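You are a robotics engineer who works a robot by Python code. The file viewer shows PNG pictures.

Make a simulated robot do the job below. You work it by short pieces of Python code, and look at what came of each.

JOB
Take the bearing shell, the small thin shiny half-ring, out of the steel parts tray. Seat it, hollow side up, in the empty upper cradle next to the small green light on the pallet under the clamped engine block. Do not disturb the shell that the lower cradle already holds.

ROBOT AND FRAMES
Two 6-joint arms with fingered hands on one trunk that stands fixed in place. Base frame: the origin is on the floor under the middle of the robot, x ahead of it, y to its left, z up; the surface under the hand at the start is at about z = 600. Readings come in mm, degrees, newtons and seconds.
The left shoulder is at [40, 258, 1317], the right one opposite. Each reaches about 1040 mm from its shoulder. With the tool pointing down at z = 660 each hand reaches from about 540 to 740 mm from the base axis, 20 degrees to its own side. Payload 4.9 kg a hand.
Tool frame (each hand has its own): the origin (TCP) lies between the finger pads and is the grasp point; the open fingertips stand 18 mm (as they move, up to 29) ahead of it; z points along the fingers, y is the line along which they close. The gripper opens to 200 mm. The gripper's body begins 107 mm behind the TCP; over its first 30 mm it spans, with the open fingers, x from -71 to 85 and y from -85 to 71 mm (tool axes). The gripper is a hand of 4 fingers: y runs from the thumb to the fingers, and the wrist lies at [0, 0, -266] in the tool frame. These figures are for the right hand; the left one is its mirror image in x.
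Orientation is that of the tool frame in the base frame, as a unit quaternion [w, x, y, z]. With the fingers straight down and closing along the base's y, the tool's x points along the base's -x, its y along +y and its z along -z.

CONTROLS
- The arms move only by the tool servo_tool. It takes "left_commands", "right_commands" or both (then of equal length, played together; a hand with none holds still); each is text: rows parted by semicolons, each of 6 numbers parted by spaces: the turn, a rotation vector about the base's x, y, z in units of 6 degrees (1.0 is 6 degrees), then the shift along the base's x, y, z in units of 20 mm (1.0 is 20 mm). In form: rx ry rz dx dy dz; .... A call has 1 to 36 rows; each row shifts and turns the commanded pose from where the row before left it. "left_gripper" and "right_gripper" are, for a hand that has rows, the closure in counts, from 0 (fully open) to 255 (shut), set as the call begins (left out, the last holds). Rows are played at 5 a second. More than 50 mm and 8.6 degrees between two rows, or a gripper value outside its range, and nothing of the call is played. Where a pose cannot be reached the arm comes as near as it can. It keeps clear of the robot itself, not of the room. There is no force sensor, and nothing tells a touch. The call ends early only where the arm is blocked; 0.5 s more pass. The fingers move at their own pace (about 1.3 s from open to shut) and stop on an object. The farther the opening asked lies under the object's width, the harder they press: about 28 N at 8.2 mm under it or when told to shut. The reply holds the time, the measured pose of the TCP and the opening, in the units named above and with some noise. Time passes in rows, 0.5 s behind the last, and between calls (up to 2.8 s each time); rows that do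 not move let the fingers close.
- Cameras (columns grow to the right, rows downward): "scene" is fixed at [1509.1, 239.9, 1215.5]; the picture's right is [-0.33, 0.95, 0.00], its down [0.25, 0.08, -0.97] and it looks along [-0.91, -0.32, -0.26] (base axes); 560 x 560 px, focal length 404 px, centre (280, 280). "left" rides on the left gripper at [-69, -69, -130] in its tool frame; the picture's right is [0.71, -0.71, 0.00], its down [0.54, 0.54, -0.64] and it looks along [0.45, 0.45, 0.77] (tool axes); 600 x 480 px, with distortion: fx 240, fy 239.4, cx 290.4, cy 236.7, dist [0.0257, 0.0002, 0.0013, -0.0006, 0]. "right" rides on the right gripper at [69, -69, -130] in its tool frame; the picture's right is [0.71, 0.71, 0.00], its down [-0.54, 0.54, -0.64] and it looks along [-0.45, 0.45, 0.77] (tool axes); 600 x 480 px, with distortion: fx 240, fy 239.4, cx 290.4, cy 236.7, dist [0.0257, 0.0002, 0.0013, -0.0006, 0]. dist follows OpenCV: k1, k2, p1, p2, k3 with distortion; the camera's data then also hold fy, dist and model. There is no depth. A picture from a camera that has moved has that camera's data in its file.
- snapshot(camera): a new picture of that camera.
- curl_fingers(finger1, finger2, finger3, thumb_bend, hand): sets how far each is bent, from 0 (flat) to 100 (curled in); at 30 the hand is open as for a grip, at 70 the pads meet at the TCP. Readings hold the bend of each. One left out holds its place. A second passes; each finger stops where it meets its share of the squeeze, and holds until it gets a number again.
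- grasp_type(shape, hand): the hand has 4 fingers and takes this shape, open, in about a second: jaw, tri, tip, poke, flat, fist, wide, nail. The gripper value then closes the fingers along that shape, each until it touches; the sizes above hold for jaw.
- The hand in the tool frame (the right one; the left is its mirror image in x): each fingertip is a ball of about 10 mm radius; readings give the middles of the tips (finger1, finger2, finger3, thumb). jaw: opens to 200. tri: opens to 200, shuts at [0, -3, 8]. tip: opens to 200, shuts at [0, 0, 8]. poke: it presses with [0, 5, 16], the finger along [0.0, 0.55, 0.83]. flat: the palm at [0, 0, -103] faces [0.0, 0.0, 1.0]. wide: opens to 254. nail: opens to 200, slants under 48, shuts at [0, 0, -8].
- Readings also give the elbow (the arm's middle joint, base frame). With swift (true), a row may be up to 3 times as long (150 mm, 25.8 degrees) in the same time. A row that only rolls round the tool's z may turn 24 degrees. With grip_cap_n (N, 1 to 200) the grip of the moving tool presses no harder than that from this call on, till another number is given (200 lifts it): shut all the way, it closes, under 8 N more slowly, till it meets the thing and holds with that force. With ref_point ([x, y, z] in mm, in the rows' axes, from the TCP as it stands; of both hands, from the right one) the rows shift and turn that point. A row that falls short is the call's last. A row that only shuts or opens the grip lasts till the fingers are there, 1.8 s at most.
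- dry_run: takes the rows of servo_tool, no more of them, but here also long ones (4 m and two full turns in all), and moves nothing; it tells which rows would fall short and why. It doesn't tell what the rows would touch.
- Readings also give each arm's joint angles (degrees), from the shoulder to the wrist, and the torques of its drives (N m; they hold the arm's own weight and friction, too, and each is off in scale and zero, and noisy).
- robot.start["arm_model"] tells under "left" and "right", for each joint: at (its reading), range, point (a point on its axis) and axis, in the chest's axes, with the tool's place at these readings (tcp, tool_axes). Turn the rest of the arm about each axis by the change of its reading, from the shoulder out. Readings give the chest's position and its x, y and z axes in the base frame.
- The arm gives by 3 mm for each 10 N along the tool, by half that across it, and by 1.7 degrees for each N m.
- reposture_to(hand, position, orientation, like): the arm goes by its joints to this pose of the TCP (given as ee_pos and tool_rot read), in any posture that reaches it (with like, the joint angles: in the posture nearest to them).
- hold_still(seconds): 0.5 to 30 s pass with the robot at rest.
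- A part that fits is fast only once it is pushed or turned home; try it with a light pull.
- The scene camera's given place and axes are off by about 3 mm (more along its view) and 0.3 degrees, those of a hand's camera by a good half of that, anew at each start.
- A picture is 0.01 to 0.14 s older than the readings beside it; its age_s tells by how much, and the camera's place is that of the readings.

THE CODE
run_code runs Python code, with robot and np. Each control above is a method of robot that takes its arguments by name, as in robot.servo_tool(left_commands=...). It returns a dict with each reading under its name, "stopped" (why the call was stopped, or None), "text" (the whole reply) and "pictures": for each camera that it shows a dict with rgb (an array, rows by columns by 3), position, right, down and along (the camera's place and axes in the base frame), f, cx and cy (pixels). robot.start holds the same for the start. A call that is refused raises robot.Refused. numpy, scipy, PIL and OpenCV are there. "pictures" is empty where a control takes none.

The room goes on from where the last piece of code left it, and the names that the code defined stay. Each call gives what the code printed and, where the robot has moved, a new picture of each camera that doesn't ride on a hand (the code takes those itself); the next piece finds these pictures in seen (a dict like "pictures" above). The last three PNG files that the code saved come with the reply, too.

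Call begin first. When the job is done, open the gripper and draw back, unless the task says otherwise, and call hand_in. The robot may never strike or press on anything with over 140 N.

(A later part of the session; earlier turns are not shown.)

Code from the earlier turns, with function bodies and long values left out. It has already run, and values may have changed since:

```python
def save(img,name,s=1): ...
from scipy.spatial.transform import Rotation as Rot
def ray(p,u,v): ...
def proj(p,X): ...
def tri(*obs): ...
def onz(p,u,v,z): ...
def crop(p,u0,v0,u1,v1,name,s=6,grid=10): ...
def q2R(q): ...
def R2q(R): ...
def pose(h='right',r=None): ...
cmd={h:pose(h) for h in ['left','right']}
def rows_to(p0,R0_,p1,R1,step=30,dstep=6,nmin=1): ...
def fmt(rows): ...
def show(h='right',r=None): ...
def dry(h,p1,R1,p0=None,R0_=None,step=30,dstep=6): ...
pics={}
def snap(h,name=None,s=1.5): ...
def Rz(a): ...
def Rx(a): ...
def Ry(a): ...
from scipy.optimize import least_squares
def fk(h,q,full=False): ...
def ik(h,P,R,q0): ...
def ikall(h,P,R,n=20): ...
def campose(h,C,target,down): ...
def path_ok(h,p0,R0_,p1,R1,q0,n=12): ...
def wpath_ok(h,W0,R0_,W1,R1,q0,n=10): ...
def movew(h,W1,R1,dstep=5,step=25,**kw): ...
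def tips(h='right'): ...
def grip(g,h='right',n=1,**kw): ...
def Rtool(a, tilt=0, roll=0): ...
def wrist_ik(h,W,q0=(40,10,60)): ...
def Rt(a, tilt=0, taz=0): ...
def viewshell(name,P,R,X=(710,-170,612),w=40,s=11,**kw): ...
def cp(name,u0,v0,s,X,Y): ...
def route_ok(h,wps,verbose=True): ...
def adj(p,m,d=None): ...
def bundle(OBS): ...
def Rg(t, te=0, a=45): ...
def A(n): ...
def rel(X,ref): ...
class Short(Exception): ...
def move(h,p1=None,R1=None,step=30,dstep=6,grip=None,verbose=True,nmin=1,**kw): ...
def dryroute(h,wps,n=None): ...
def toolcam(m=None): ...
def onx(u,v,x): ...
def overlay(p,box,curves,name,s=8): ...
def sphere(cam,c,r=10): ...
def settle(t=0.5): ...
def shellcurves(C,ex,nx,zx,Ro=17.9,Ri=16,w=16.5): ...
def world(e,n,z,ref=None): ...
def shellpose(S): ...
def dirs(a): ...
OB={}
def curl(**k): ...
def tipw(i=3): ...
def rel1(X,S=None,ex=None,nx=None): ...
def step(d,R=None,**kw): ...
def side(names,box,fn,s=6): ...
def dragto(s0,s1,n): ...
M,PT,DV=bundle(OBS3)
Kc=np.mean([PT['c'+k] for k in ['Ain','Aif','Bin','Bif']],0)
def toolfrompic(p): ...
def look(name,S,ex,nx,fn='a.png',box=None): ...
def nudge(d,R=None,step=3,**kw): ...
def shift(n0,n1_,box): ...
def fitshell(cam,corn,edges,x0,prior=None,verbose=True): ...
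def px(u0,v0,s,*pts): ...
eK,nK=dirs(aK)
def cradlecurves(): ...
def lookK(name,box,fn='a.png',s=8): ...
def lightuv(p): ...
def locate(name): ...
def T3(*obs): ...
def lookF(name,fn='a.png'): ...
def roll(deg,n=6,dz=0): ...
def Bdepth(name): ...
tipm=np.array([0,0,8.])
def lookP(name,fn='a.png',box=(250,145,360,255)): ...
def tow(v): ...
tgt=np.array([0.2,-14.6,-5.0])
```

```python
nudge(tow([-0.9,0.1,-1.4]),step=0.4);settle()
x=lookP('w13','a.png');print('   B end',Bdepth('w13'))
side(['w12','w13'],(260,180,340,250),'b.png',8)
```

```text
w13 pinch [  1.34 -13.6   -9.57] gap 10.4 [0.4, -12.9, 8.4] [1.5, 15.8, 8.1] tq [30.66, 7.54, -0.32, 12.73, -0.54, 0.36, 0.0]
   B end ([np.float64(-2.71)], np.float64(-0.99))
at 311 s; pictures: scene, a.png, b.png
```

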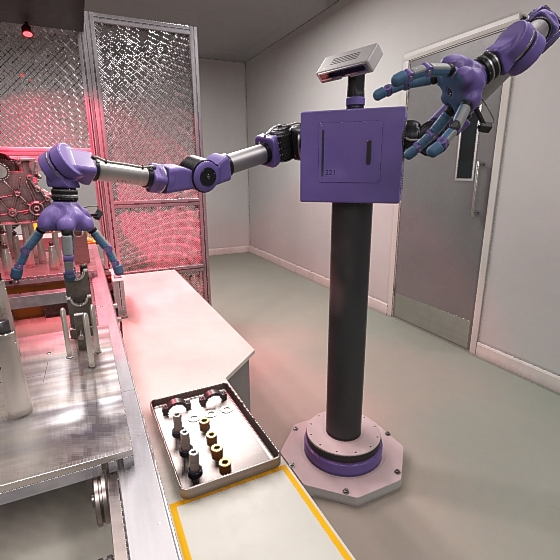

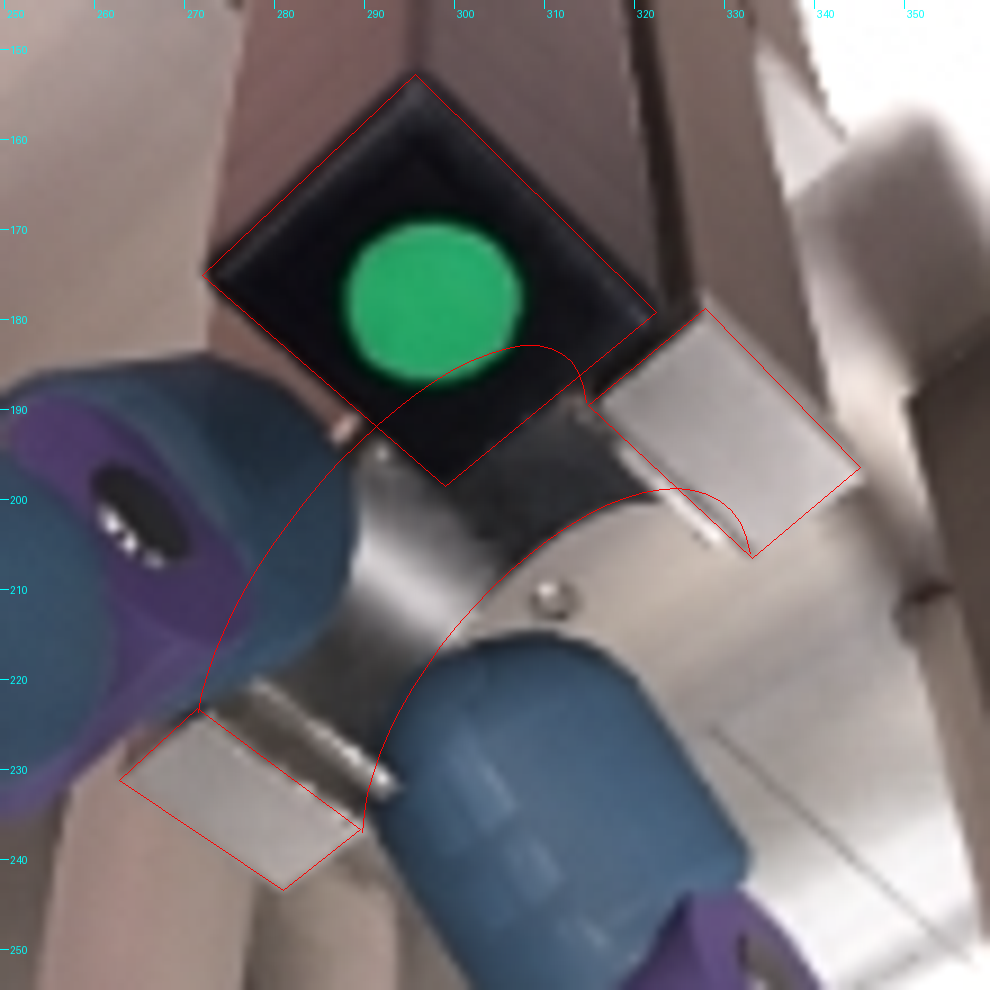

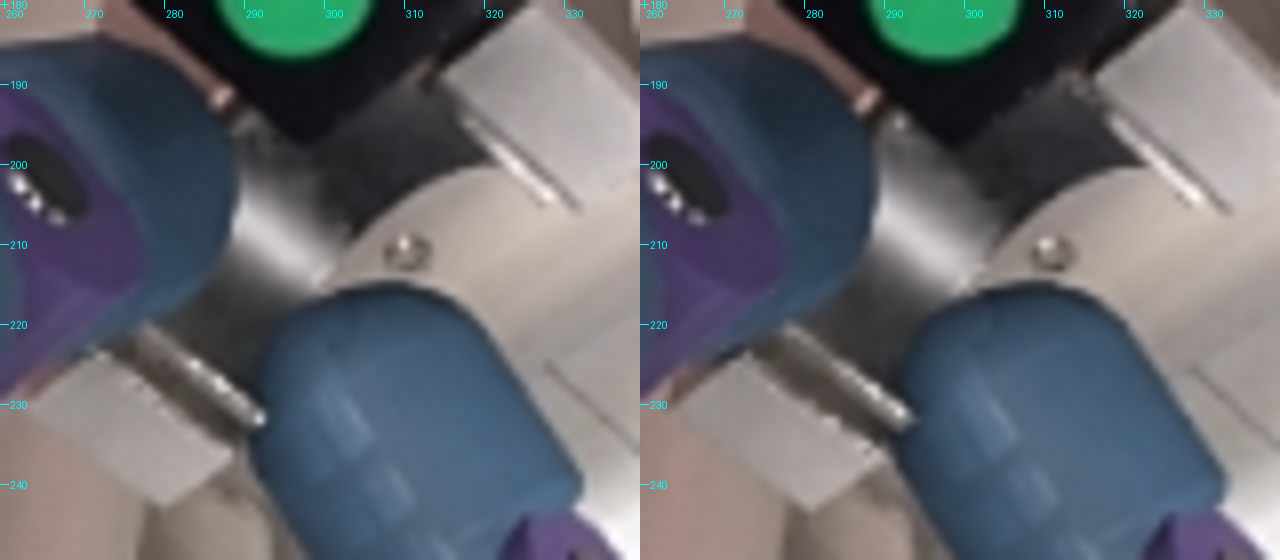

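```python
nudge(tow([0,0.2,0.5]),step=0.4)
grip(255,n=3,grip_cap_n=4)
grip(216,n=4,grip_cap_n=4);settle(1.5)
x=lookP('w14','a.png');print('   B end',Bdepth('w14'))
side(['w13','w14'],(260,180,340,250),'b.png',8)
```

```text
tip gap 9.8 bend [20.0, 67.0, 21.0, 68.0] tips [[124.1, 0.3, 2.4], [-0.4, 15.4, 7.9], [-124.4, 0.0, 2.8], [0.4, -12.9, 8.4]]
tip gap 30.4 bend [0.0, 64.0, 0.0, 64.0] tips [[145.5, -0.2, -12.2], [-0.4, 25.1, 7.9], [-144.8, -0.2, -13.4], [0.0, -25.7, 7.5]]
w14 pinch [  0.55 -12.53 -10.22] gap 30.4 [0.0, -25.7, 7.5] [-0.4, 25.1, 7.9] tq [32.44, 6.5, -0.04, 13.63, -0.1, 0.09, -0.04]
   B end ([np.float64(-4.68)], np.float64(-0.72))
at 316 s; pictures: scene, a.png, b.png
```

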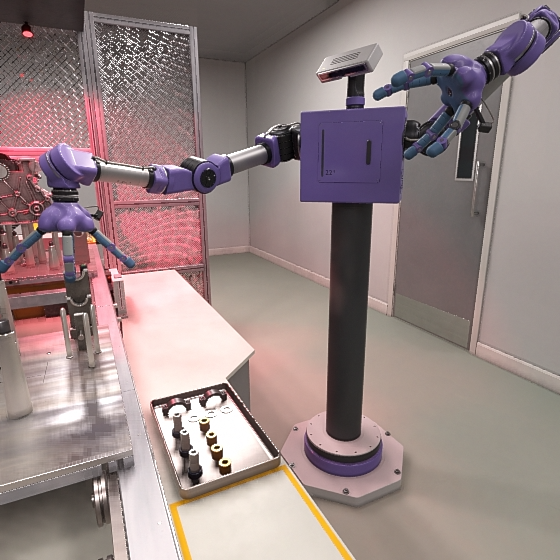

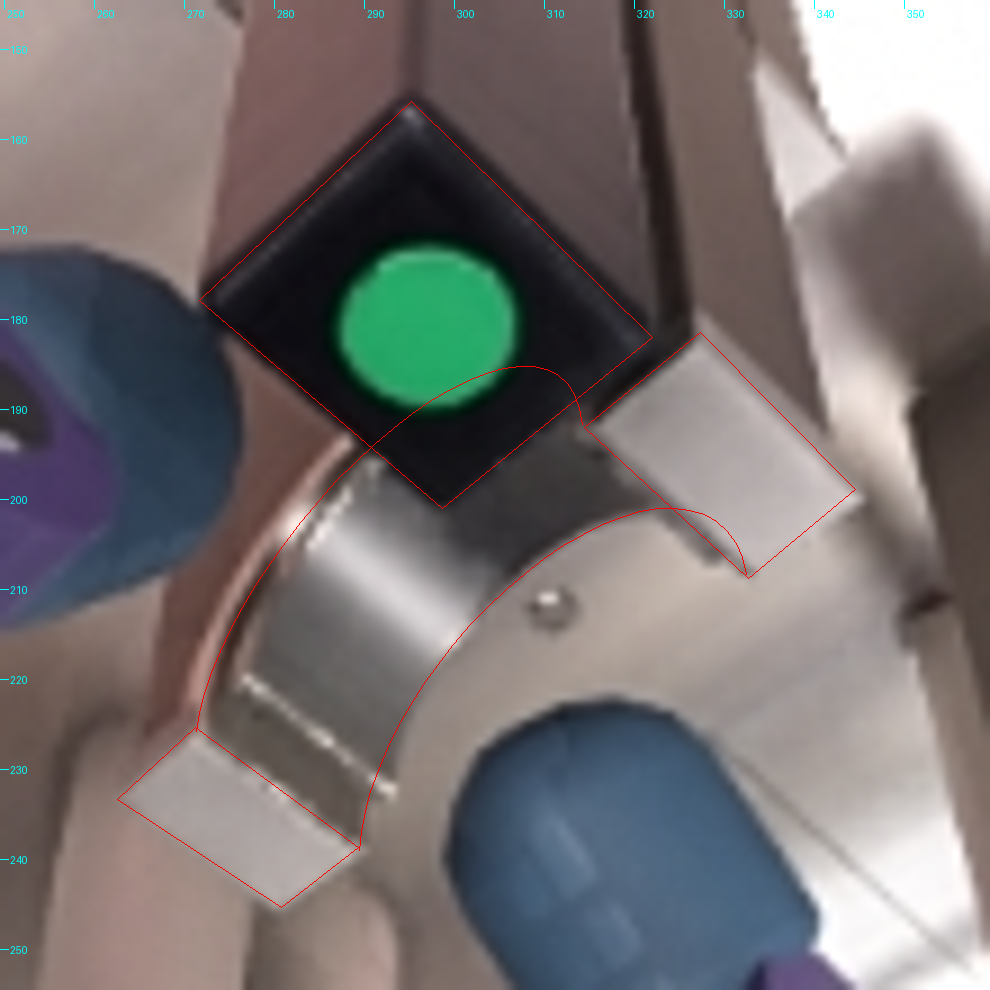

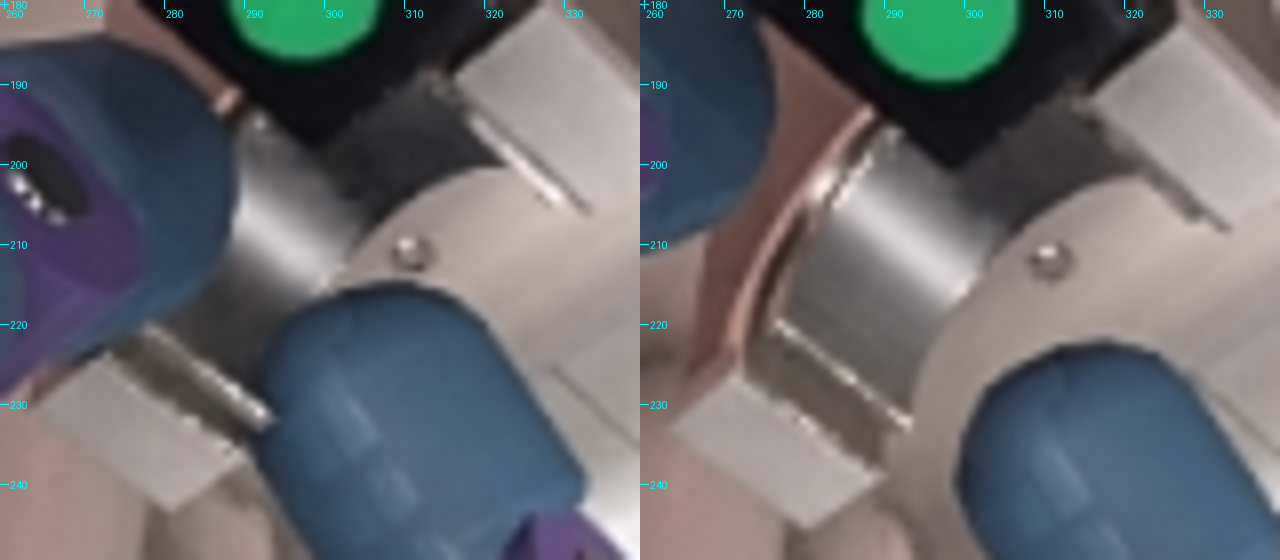

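```python
nudge([0,0,14],step=2)
nudge([0,0,40],step=6)
move('right',[725,-595,1050],Rt(45,8,-40),step=8,grip=0,verbose=False,grip_cap_n=20)
viewshell('e4',[735,-590,1040],Rt(-80,8,-40),X=Kc,w=50,s=10)
viewshell('e2',[730,-595,1035],Rt(0,9,-40),X=Kc,w=50,s=10)
move('right',[730,-595,1045],Rt(90,9,-40),step=10,dstep=7,verbose=False)
viewshell('e6',[735,-595,1035],Rt(180,9,-40),X=Kc,w=50,s=10)
```

```text
right t 325.1 pos [ 735.7 -589.5 1037.1] x [0.98 0.17 0.09] y [ 0.16 -0.98  0.11] z [ 0.11 -0.09 -0.99] gap 199.0 stopped None
   joints [62.3, 27.2, 0.0, 46.0, 56.8, -129.2, 106.2] elbow [347.6, -428.0, 1192.6] tq [32.44, 7.19, -0.25, 12.93, -0.04, 0.06, -0.09]
   err [ 0.7  0.5 -2.9] [ 0.05  0.02 -0.34]
e4 276 188
right t 328.9 pos [ 729.  -594.  1030.7] x [ 0.    0.99 -0.11] y [0.99 0.01 0.12] z [ 0.12 -0.11 -0.99] gap 199.0 stopped None
   joints [59.5, 28.0, 0.0, 49.6, 57.7, -129.5, 26.4] elbow [340.9, -433.9, 1178.0] tq [31.26, 8.41, -0.2, 12.77, -0.07, 0.15, -0.12]
   err [-1.   1.  -4.3] [-0.47  0.16  0.04]
e2 287 170
right t 335.8 pos [ 735.4 -594.2 1032.7] x [-0.01 -0.99  0.1 ] y [-0.99 -0.01 -0.12] z [ 0.12 -0.1  -0.99] gap 199.0 stopped None
   joints [60.5, 27.8, 0.0, 47.9, 56.8, -127.8, -154.8] elbow [344.6, -432.0, 1181.0] tq [31.58, 7.28, -0.31, 12.69, -0.01, 0.24, -0.1]
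   err [ 0.4  0.8 -2.3] [-0.05 -0.08  0.  ]
e6 299 198
at 336 s; pictures: scene, e4c.png, e2c.png, e6c.png
```

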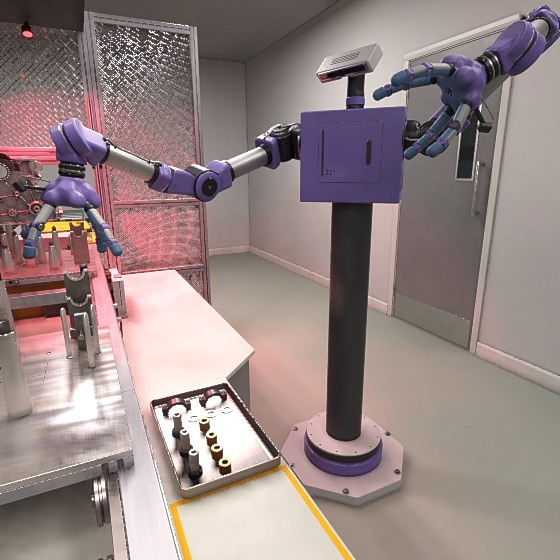

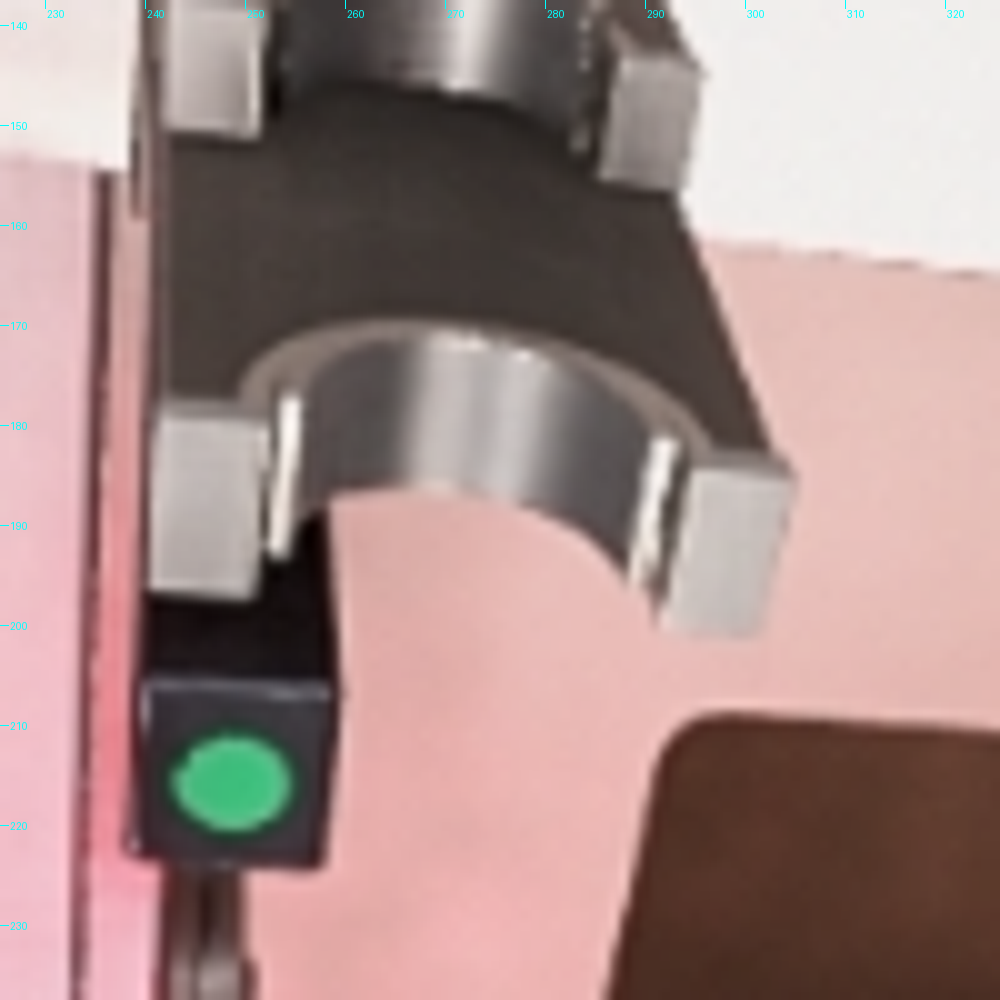

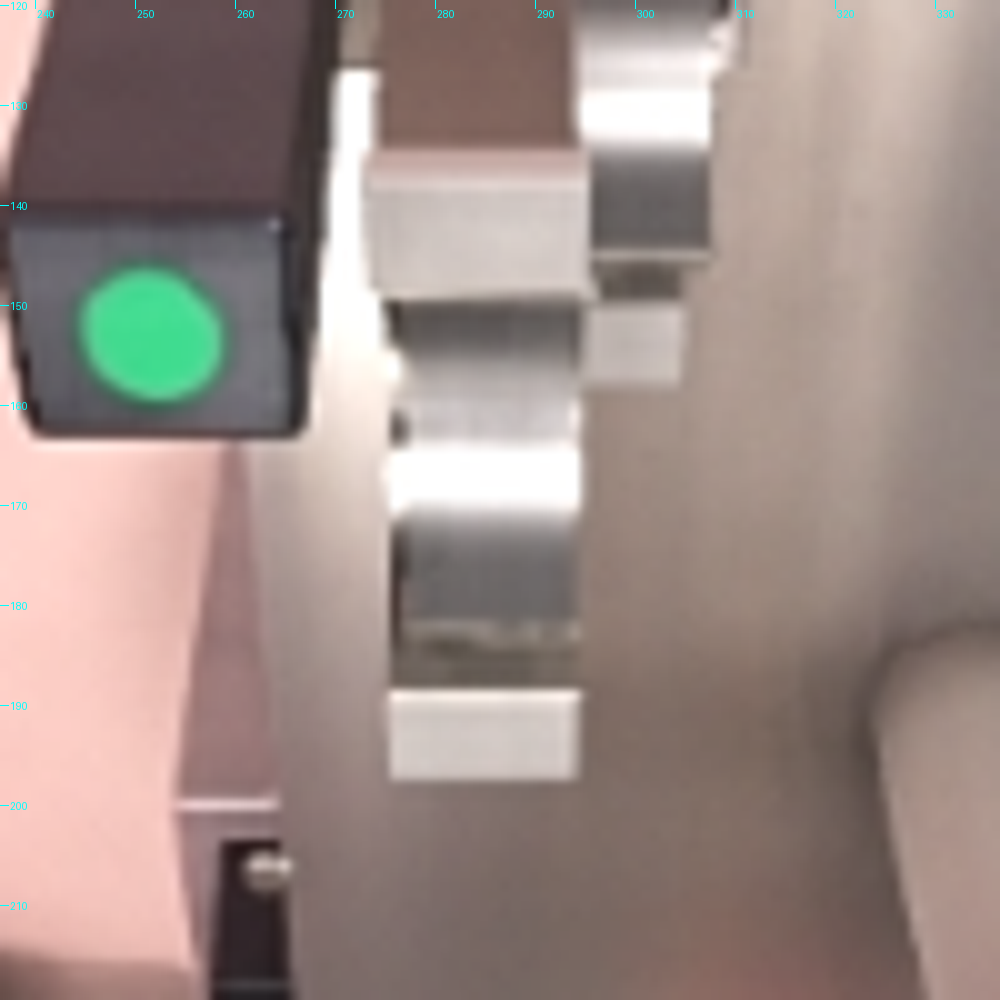

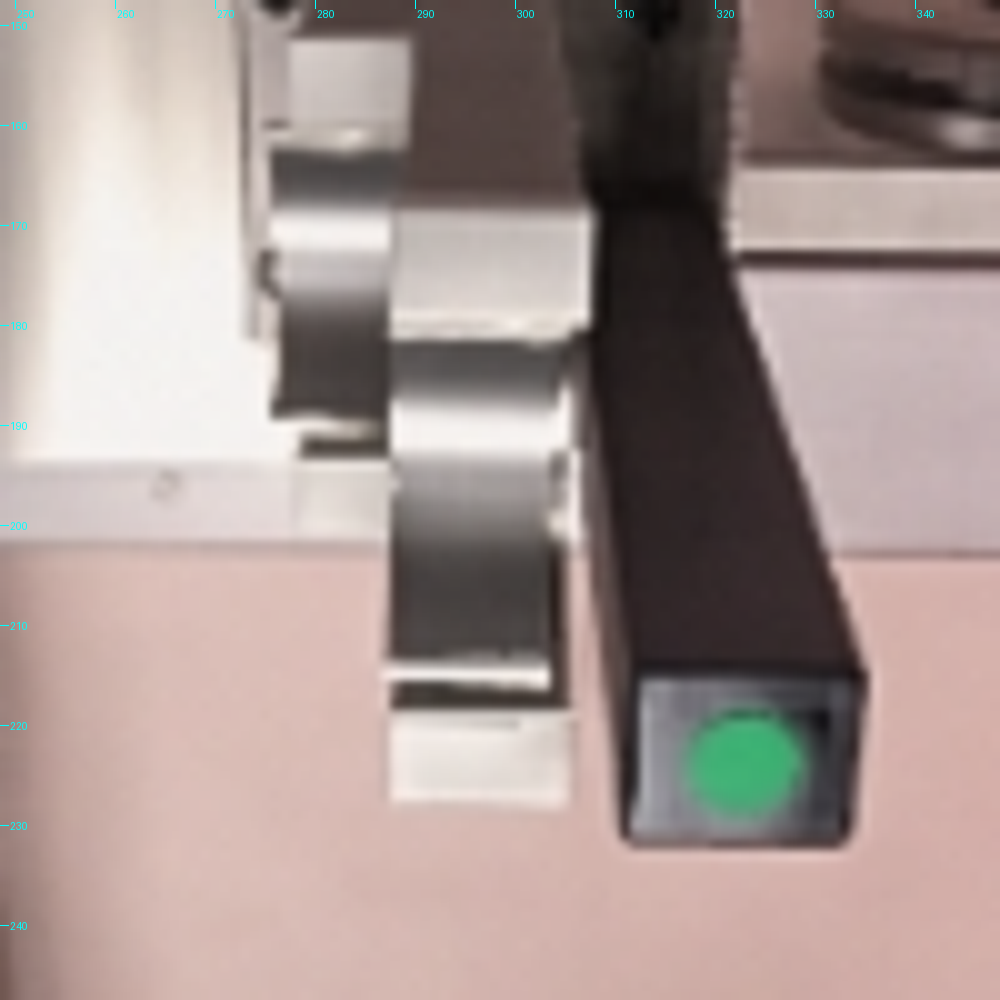

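```python
for n in ['e2','e4','e6']:
    p=pics[n];uv,rad=lightuv(p);c=adj(p,M)
    def ff(d):
        q=dict(c);q['position']=c['position']+d
        return np.r_[(proj(q,PT['cL'])[0]-uv)/0.25,d/0.6]
    DV[n]=np.r_[least_squares(ff,np.zeros(3)).x,0,0,0]
org={'e4':(226,138,10),'e2':(237,120,10),'e6':(249,148,10)}
print('Bf',T3(('e4',663,438),('e2',583,630),('e6',390,330)),'Bn',T3(('e4',638,588),('e2',406,630),('e6',565,333)))
print('Af',T3(('e4',291,397),('e6',384,671)),'An',T3(('e4',280,558),('e6',550,677)))
wps=[((725,-580,1070),Rt(110,10,-35)),((720,-500,1075),Rt(45,17,-25)),((730,-350,1030),Rt(45,24,-15)),((700,-290,900),Rt(45,18,-10))]
t=dryroute('right',wps);print(t)
if 'every' in t:
    for P,R in wps: move('right',P,R,step=20,dstep=6,verbose=False)
settle(2);show();tips()
p=snap('right');pics['fin']=p;c=A('fin')
overlay(p,(200,0,460,260),[(sphere(c,X,4),'lime') for X in OB.values()],'a.png',4)
side(['z6','e6'],(265,145,315,200),'b.png',10)
crop(robot.snapshot(camera='scene')['pictures']['scene'],50,250,110,320,'c.png',12)
```

```text
Bf (array([  8.83, -16.16,  -5.17]), [0.5, 0.4, 0.2]) Bn (array([ -6.83, -16.21,  -5.03]), [0.7, 0.5, 0.3])
Af (array([ 9.47, 17.17, -4.35]), [0.3, 0.3]) An (array([-6.27, 17.08, -3.43]), [0.1, 0.1])
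every row is in reach
right t 347.9 pos [ 698.8 -290.3  898.9] x [-0.67  0.7  -0.26] y [0.68 0.71 0.17] z [ 0.31 -0.06 -0.95] gap 199.0 stopped None
   joints [28.4, 2.2, 0.0, 87.9, 40.7, -121.8, -4.2] elbow [246.3, -271.8, 1003.8] tq [26.02, 0.94, -0.15, 13.31, -0.17, 0.26, -0.07]
tip gap 199.0 bend [0.0, 30.0, 0.0, 31.0] tips [[145.5, -0.2, -12.2], [1.0, 110.6, 8.0], [-144.8, -0.2, -13.4], [-0.1, -109.8, 8.2]]
at 348 s; pictures: scene, a.png, b.png, c.png
```

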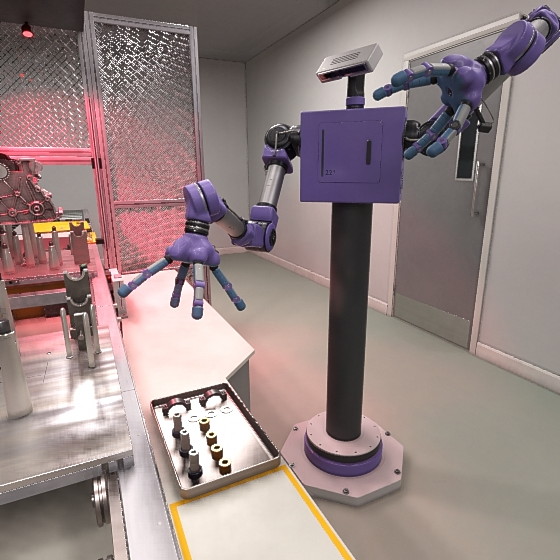

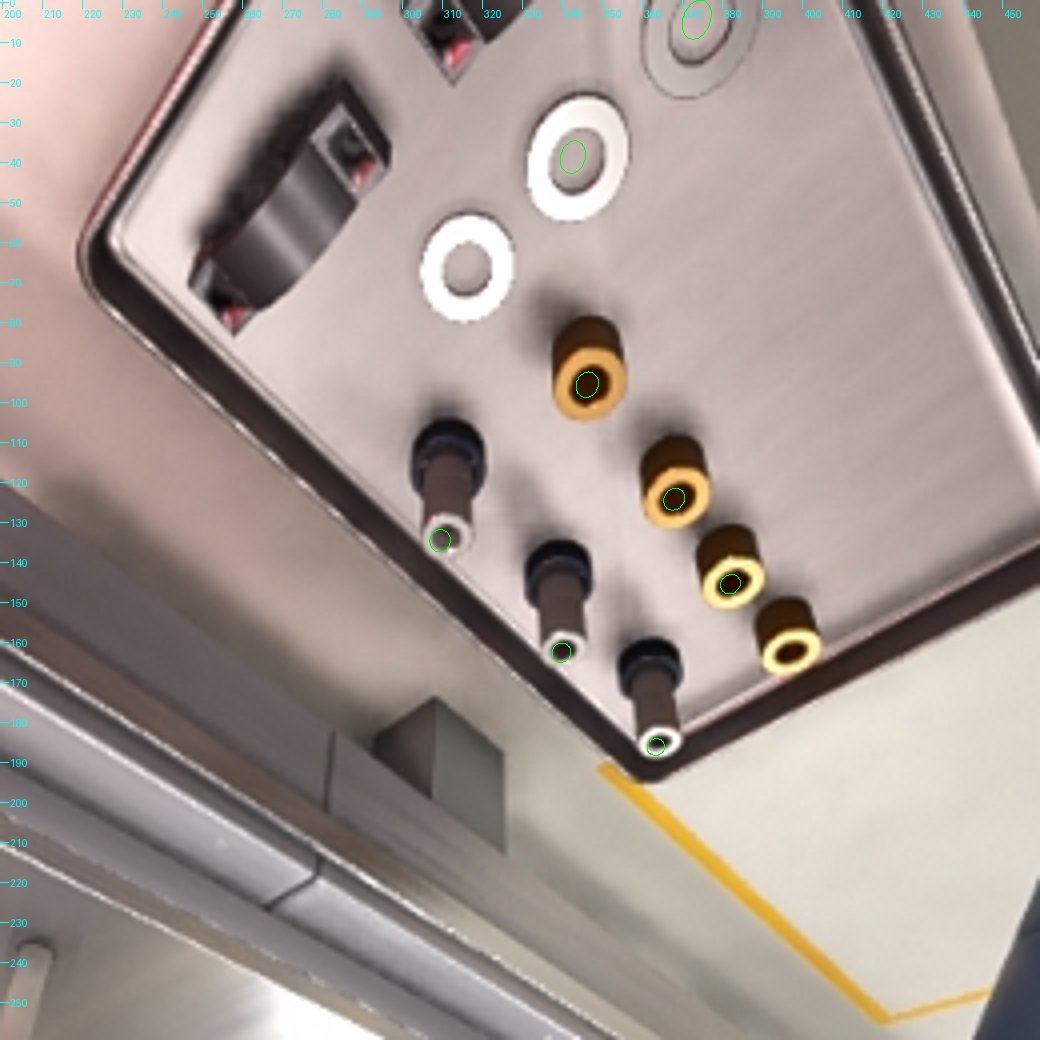

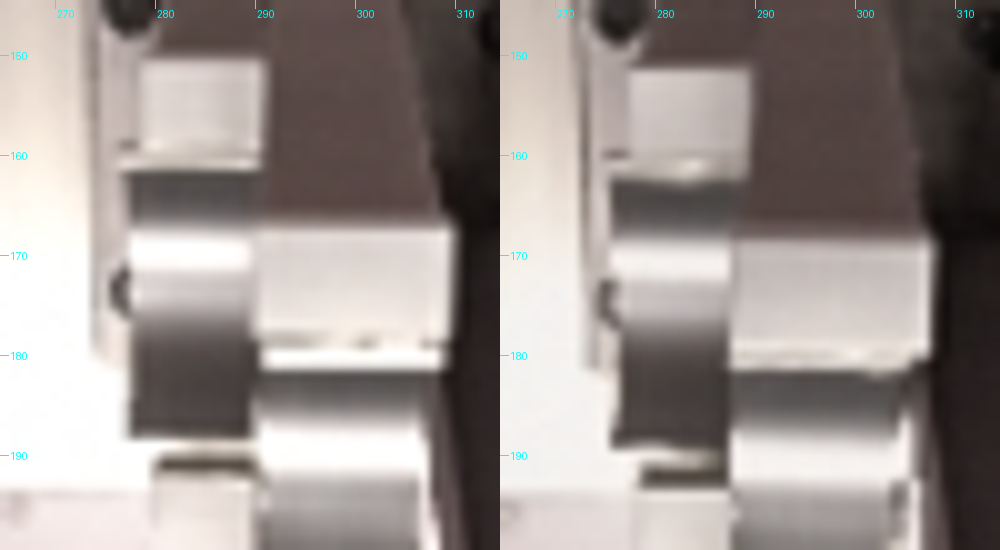

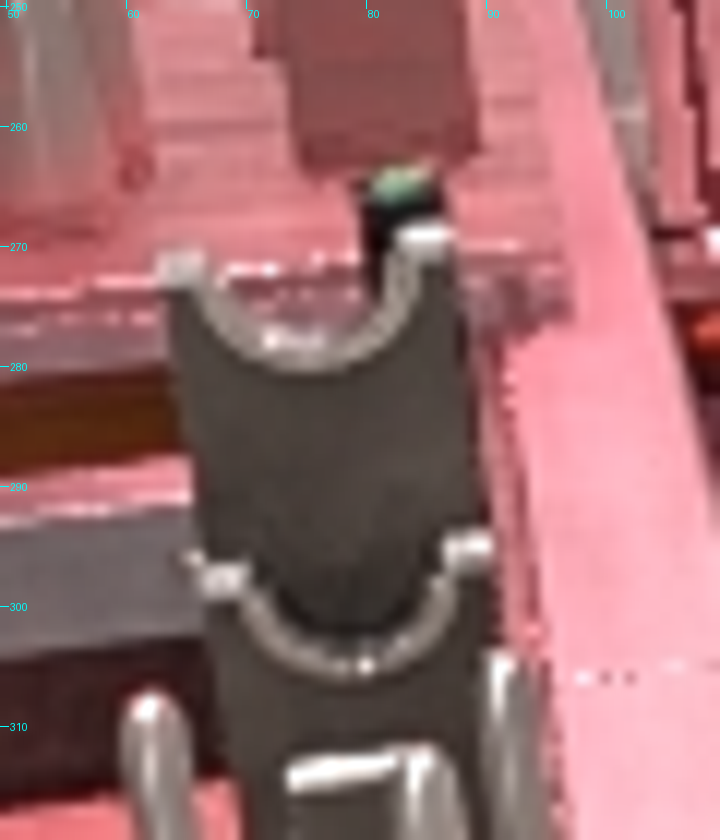

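Request:
hand_in()

```text
Handed in.
```

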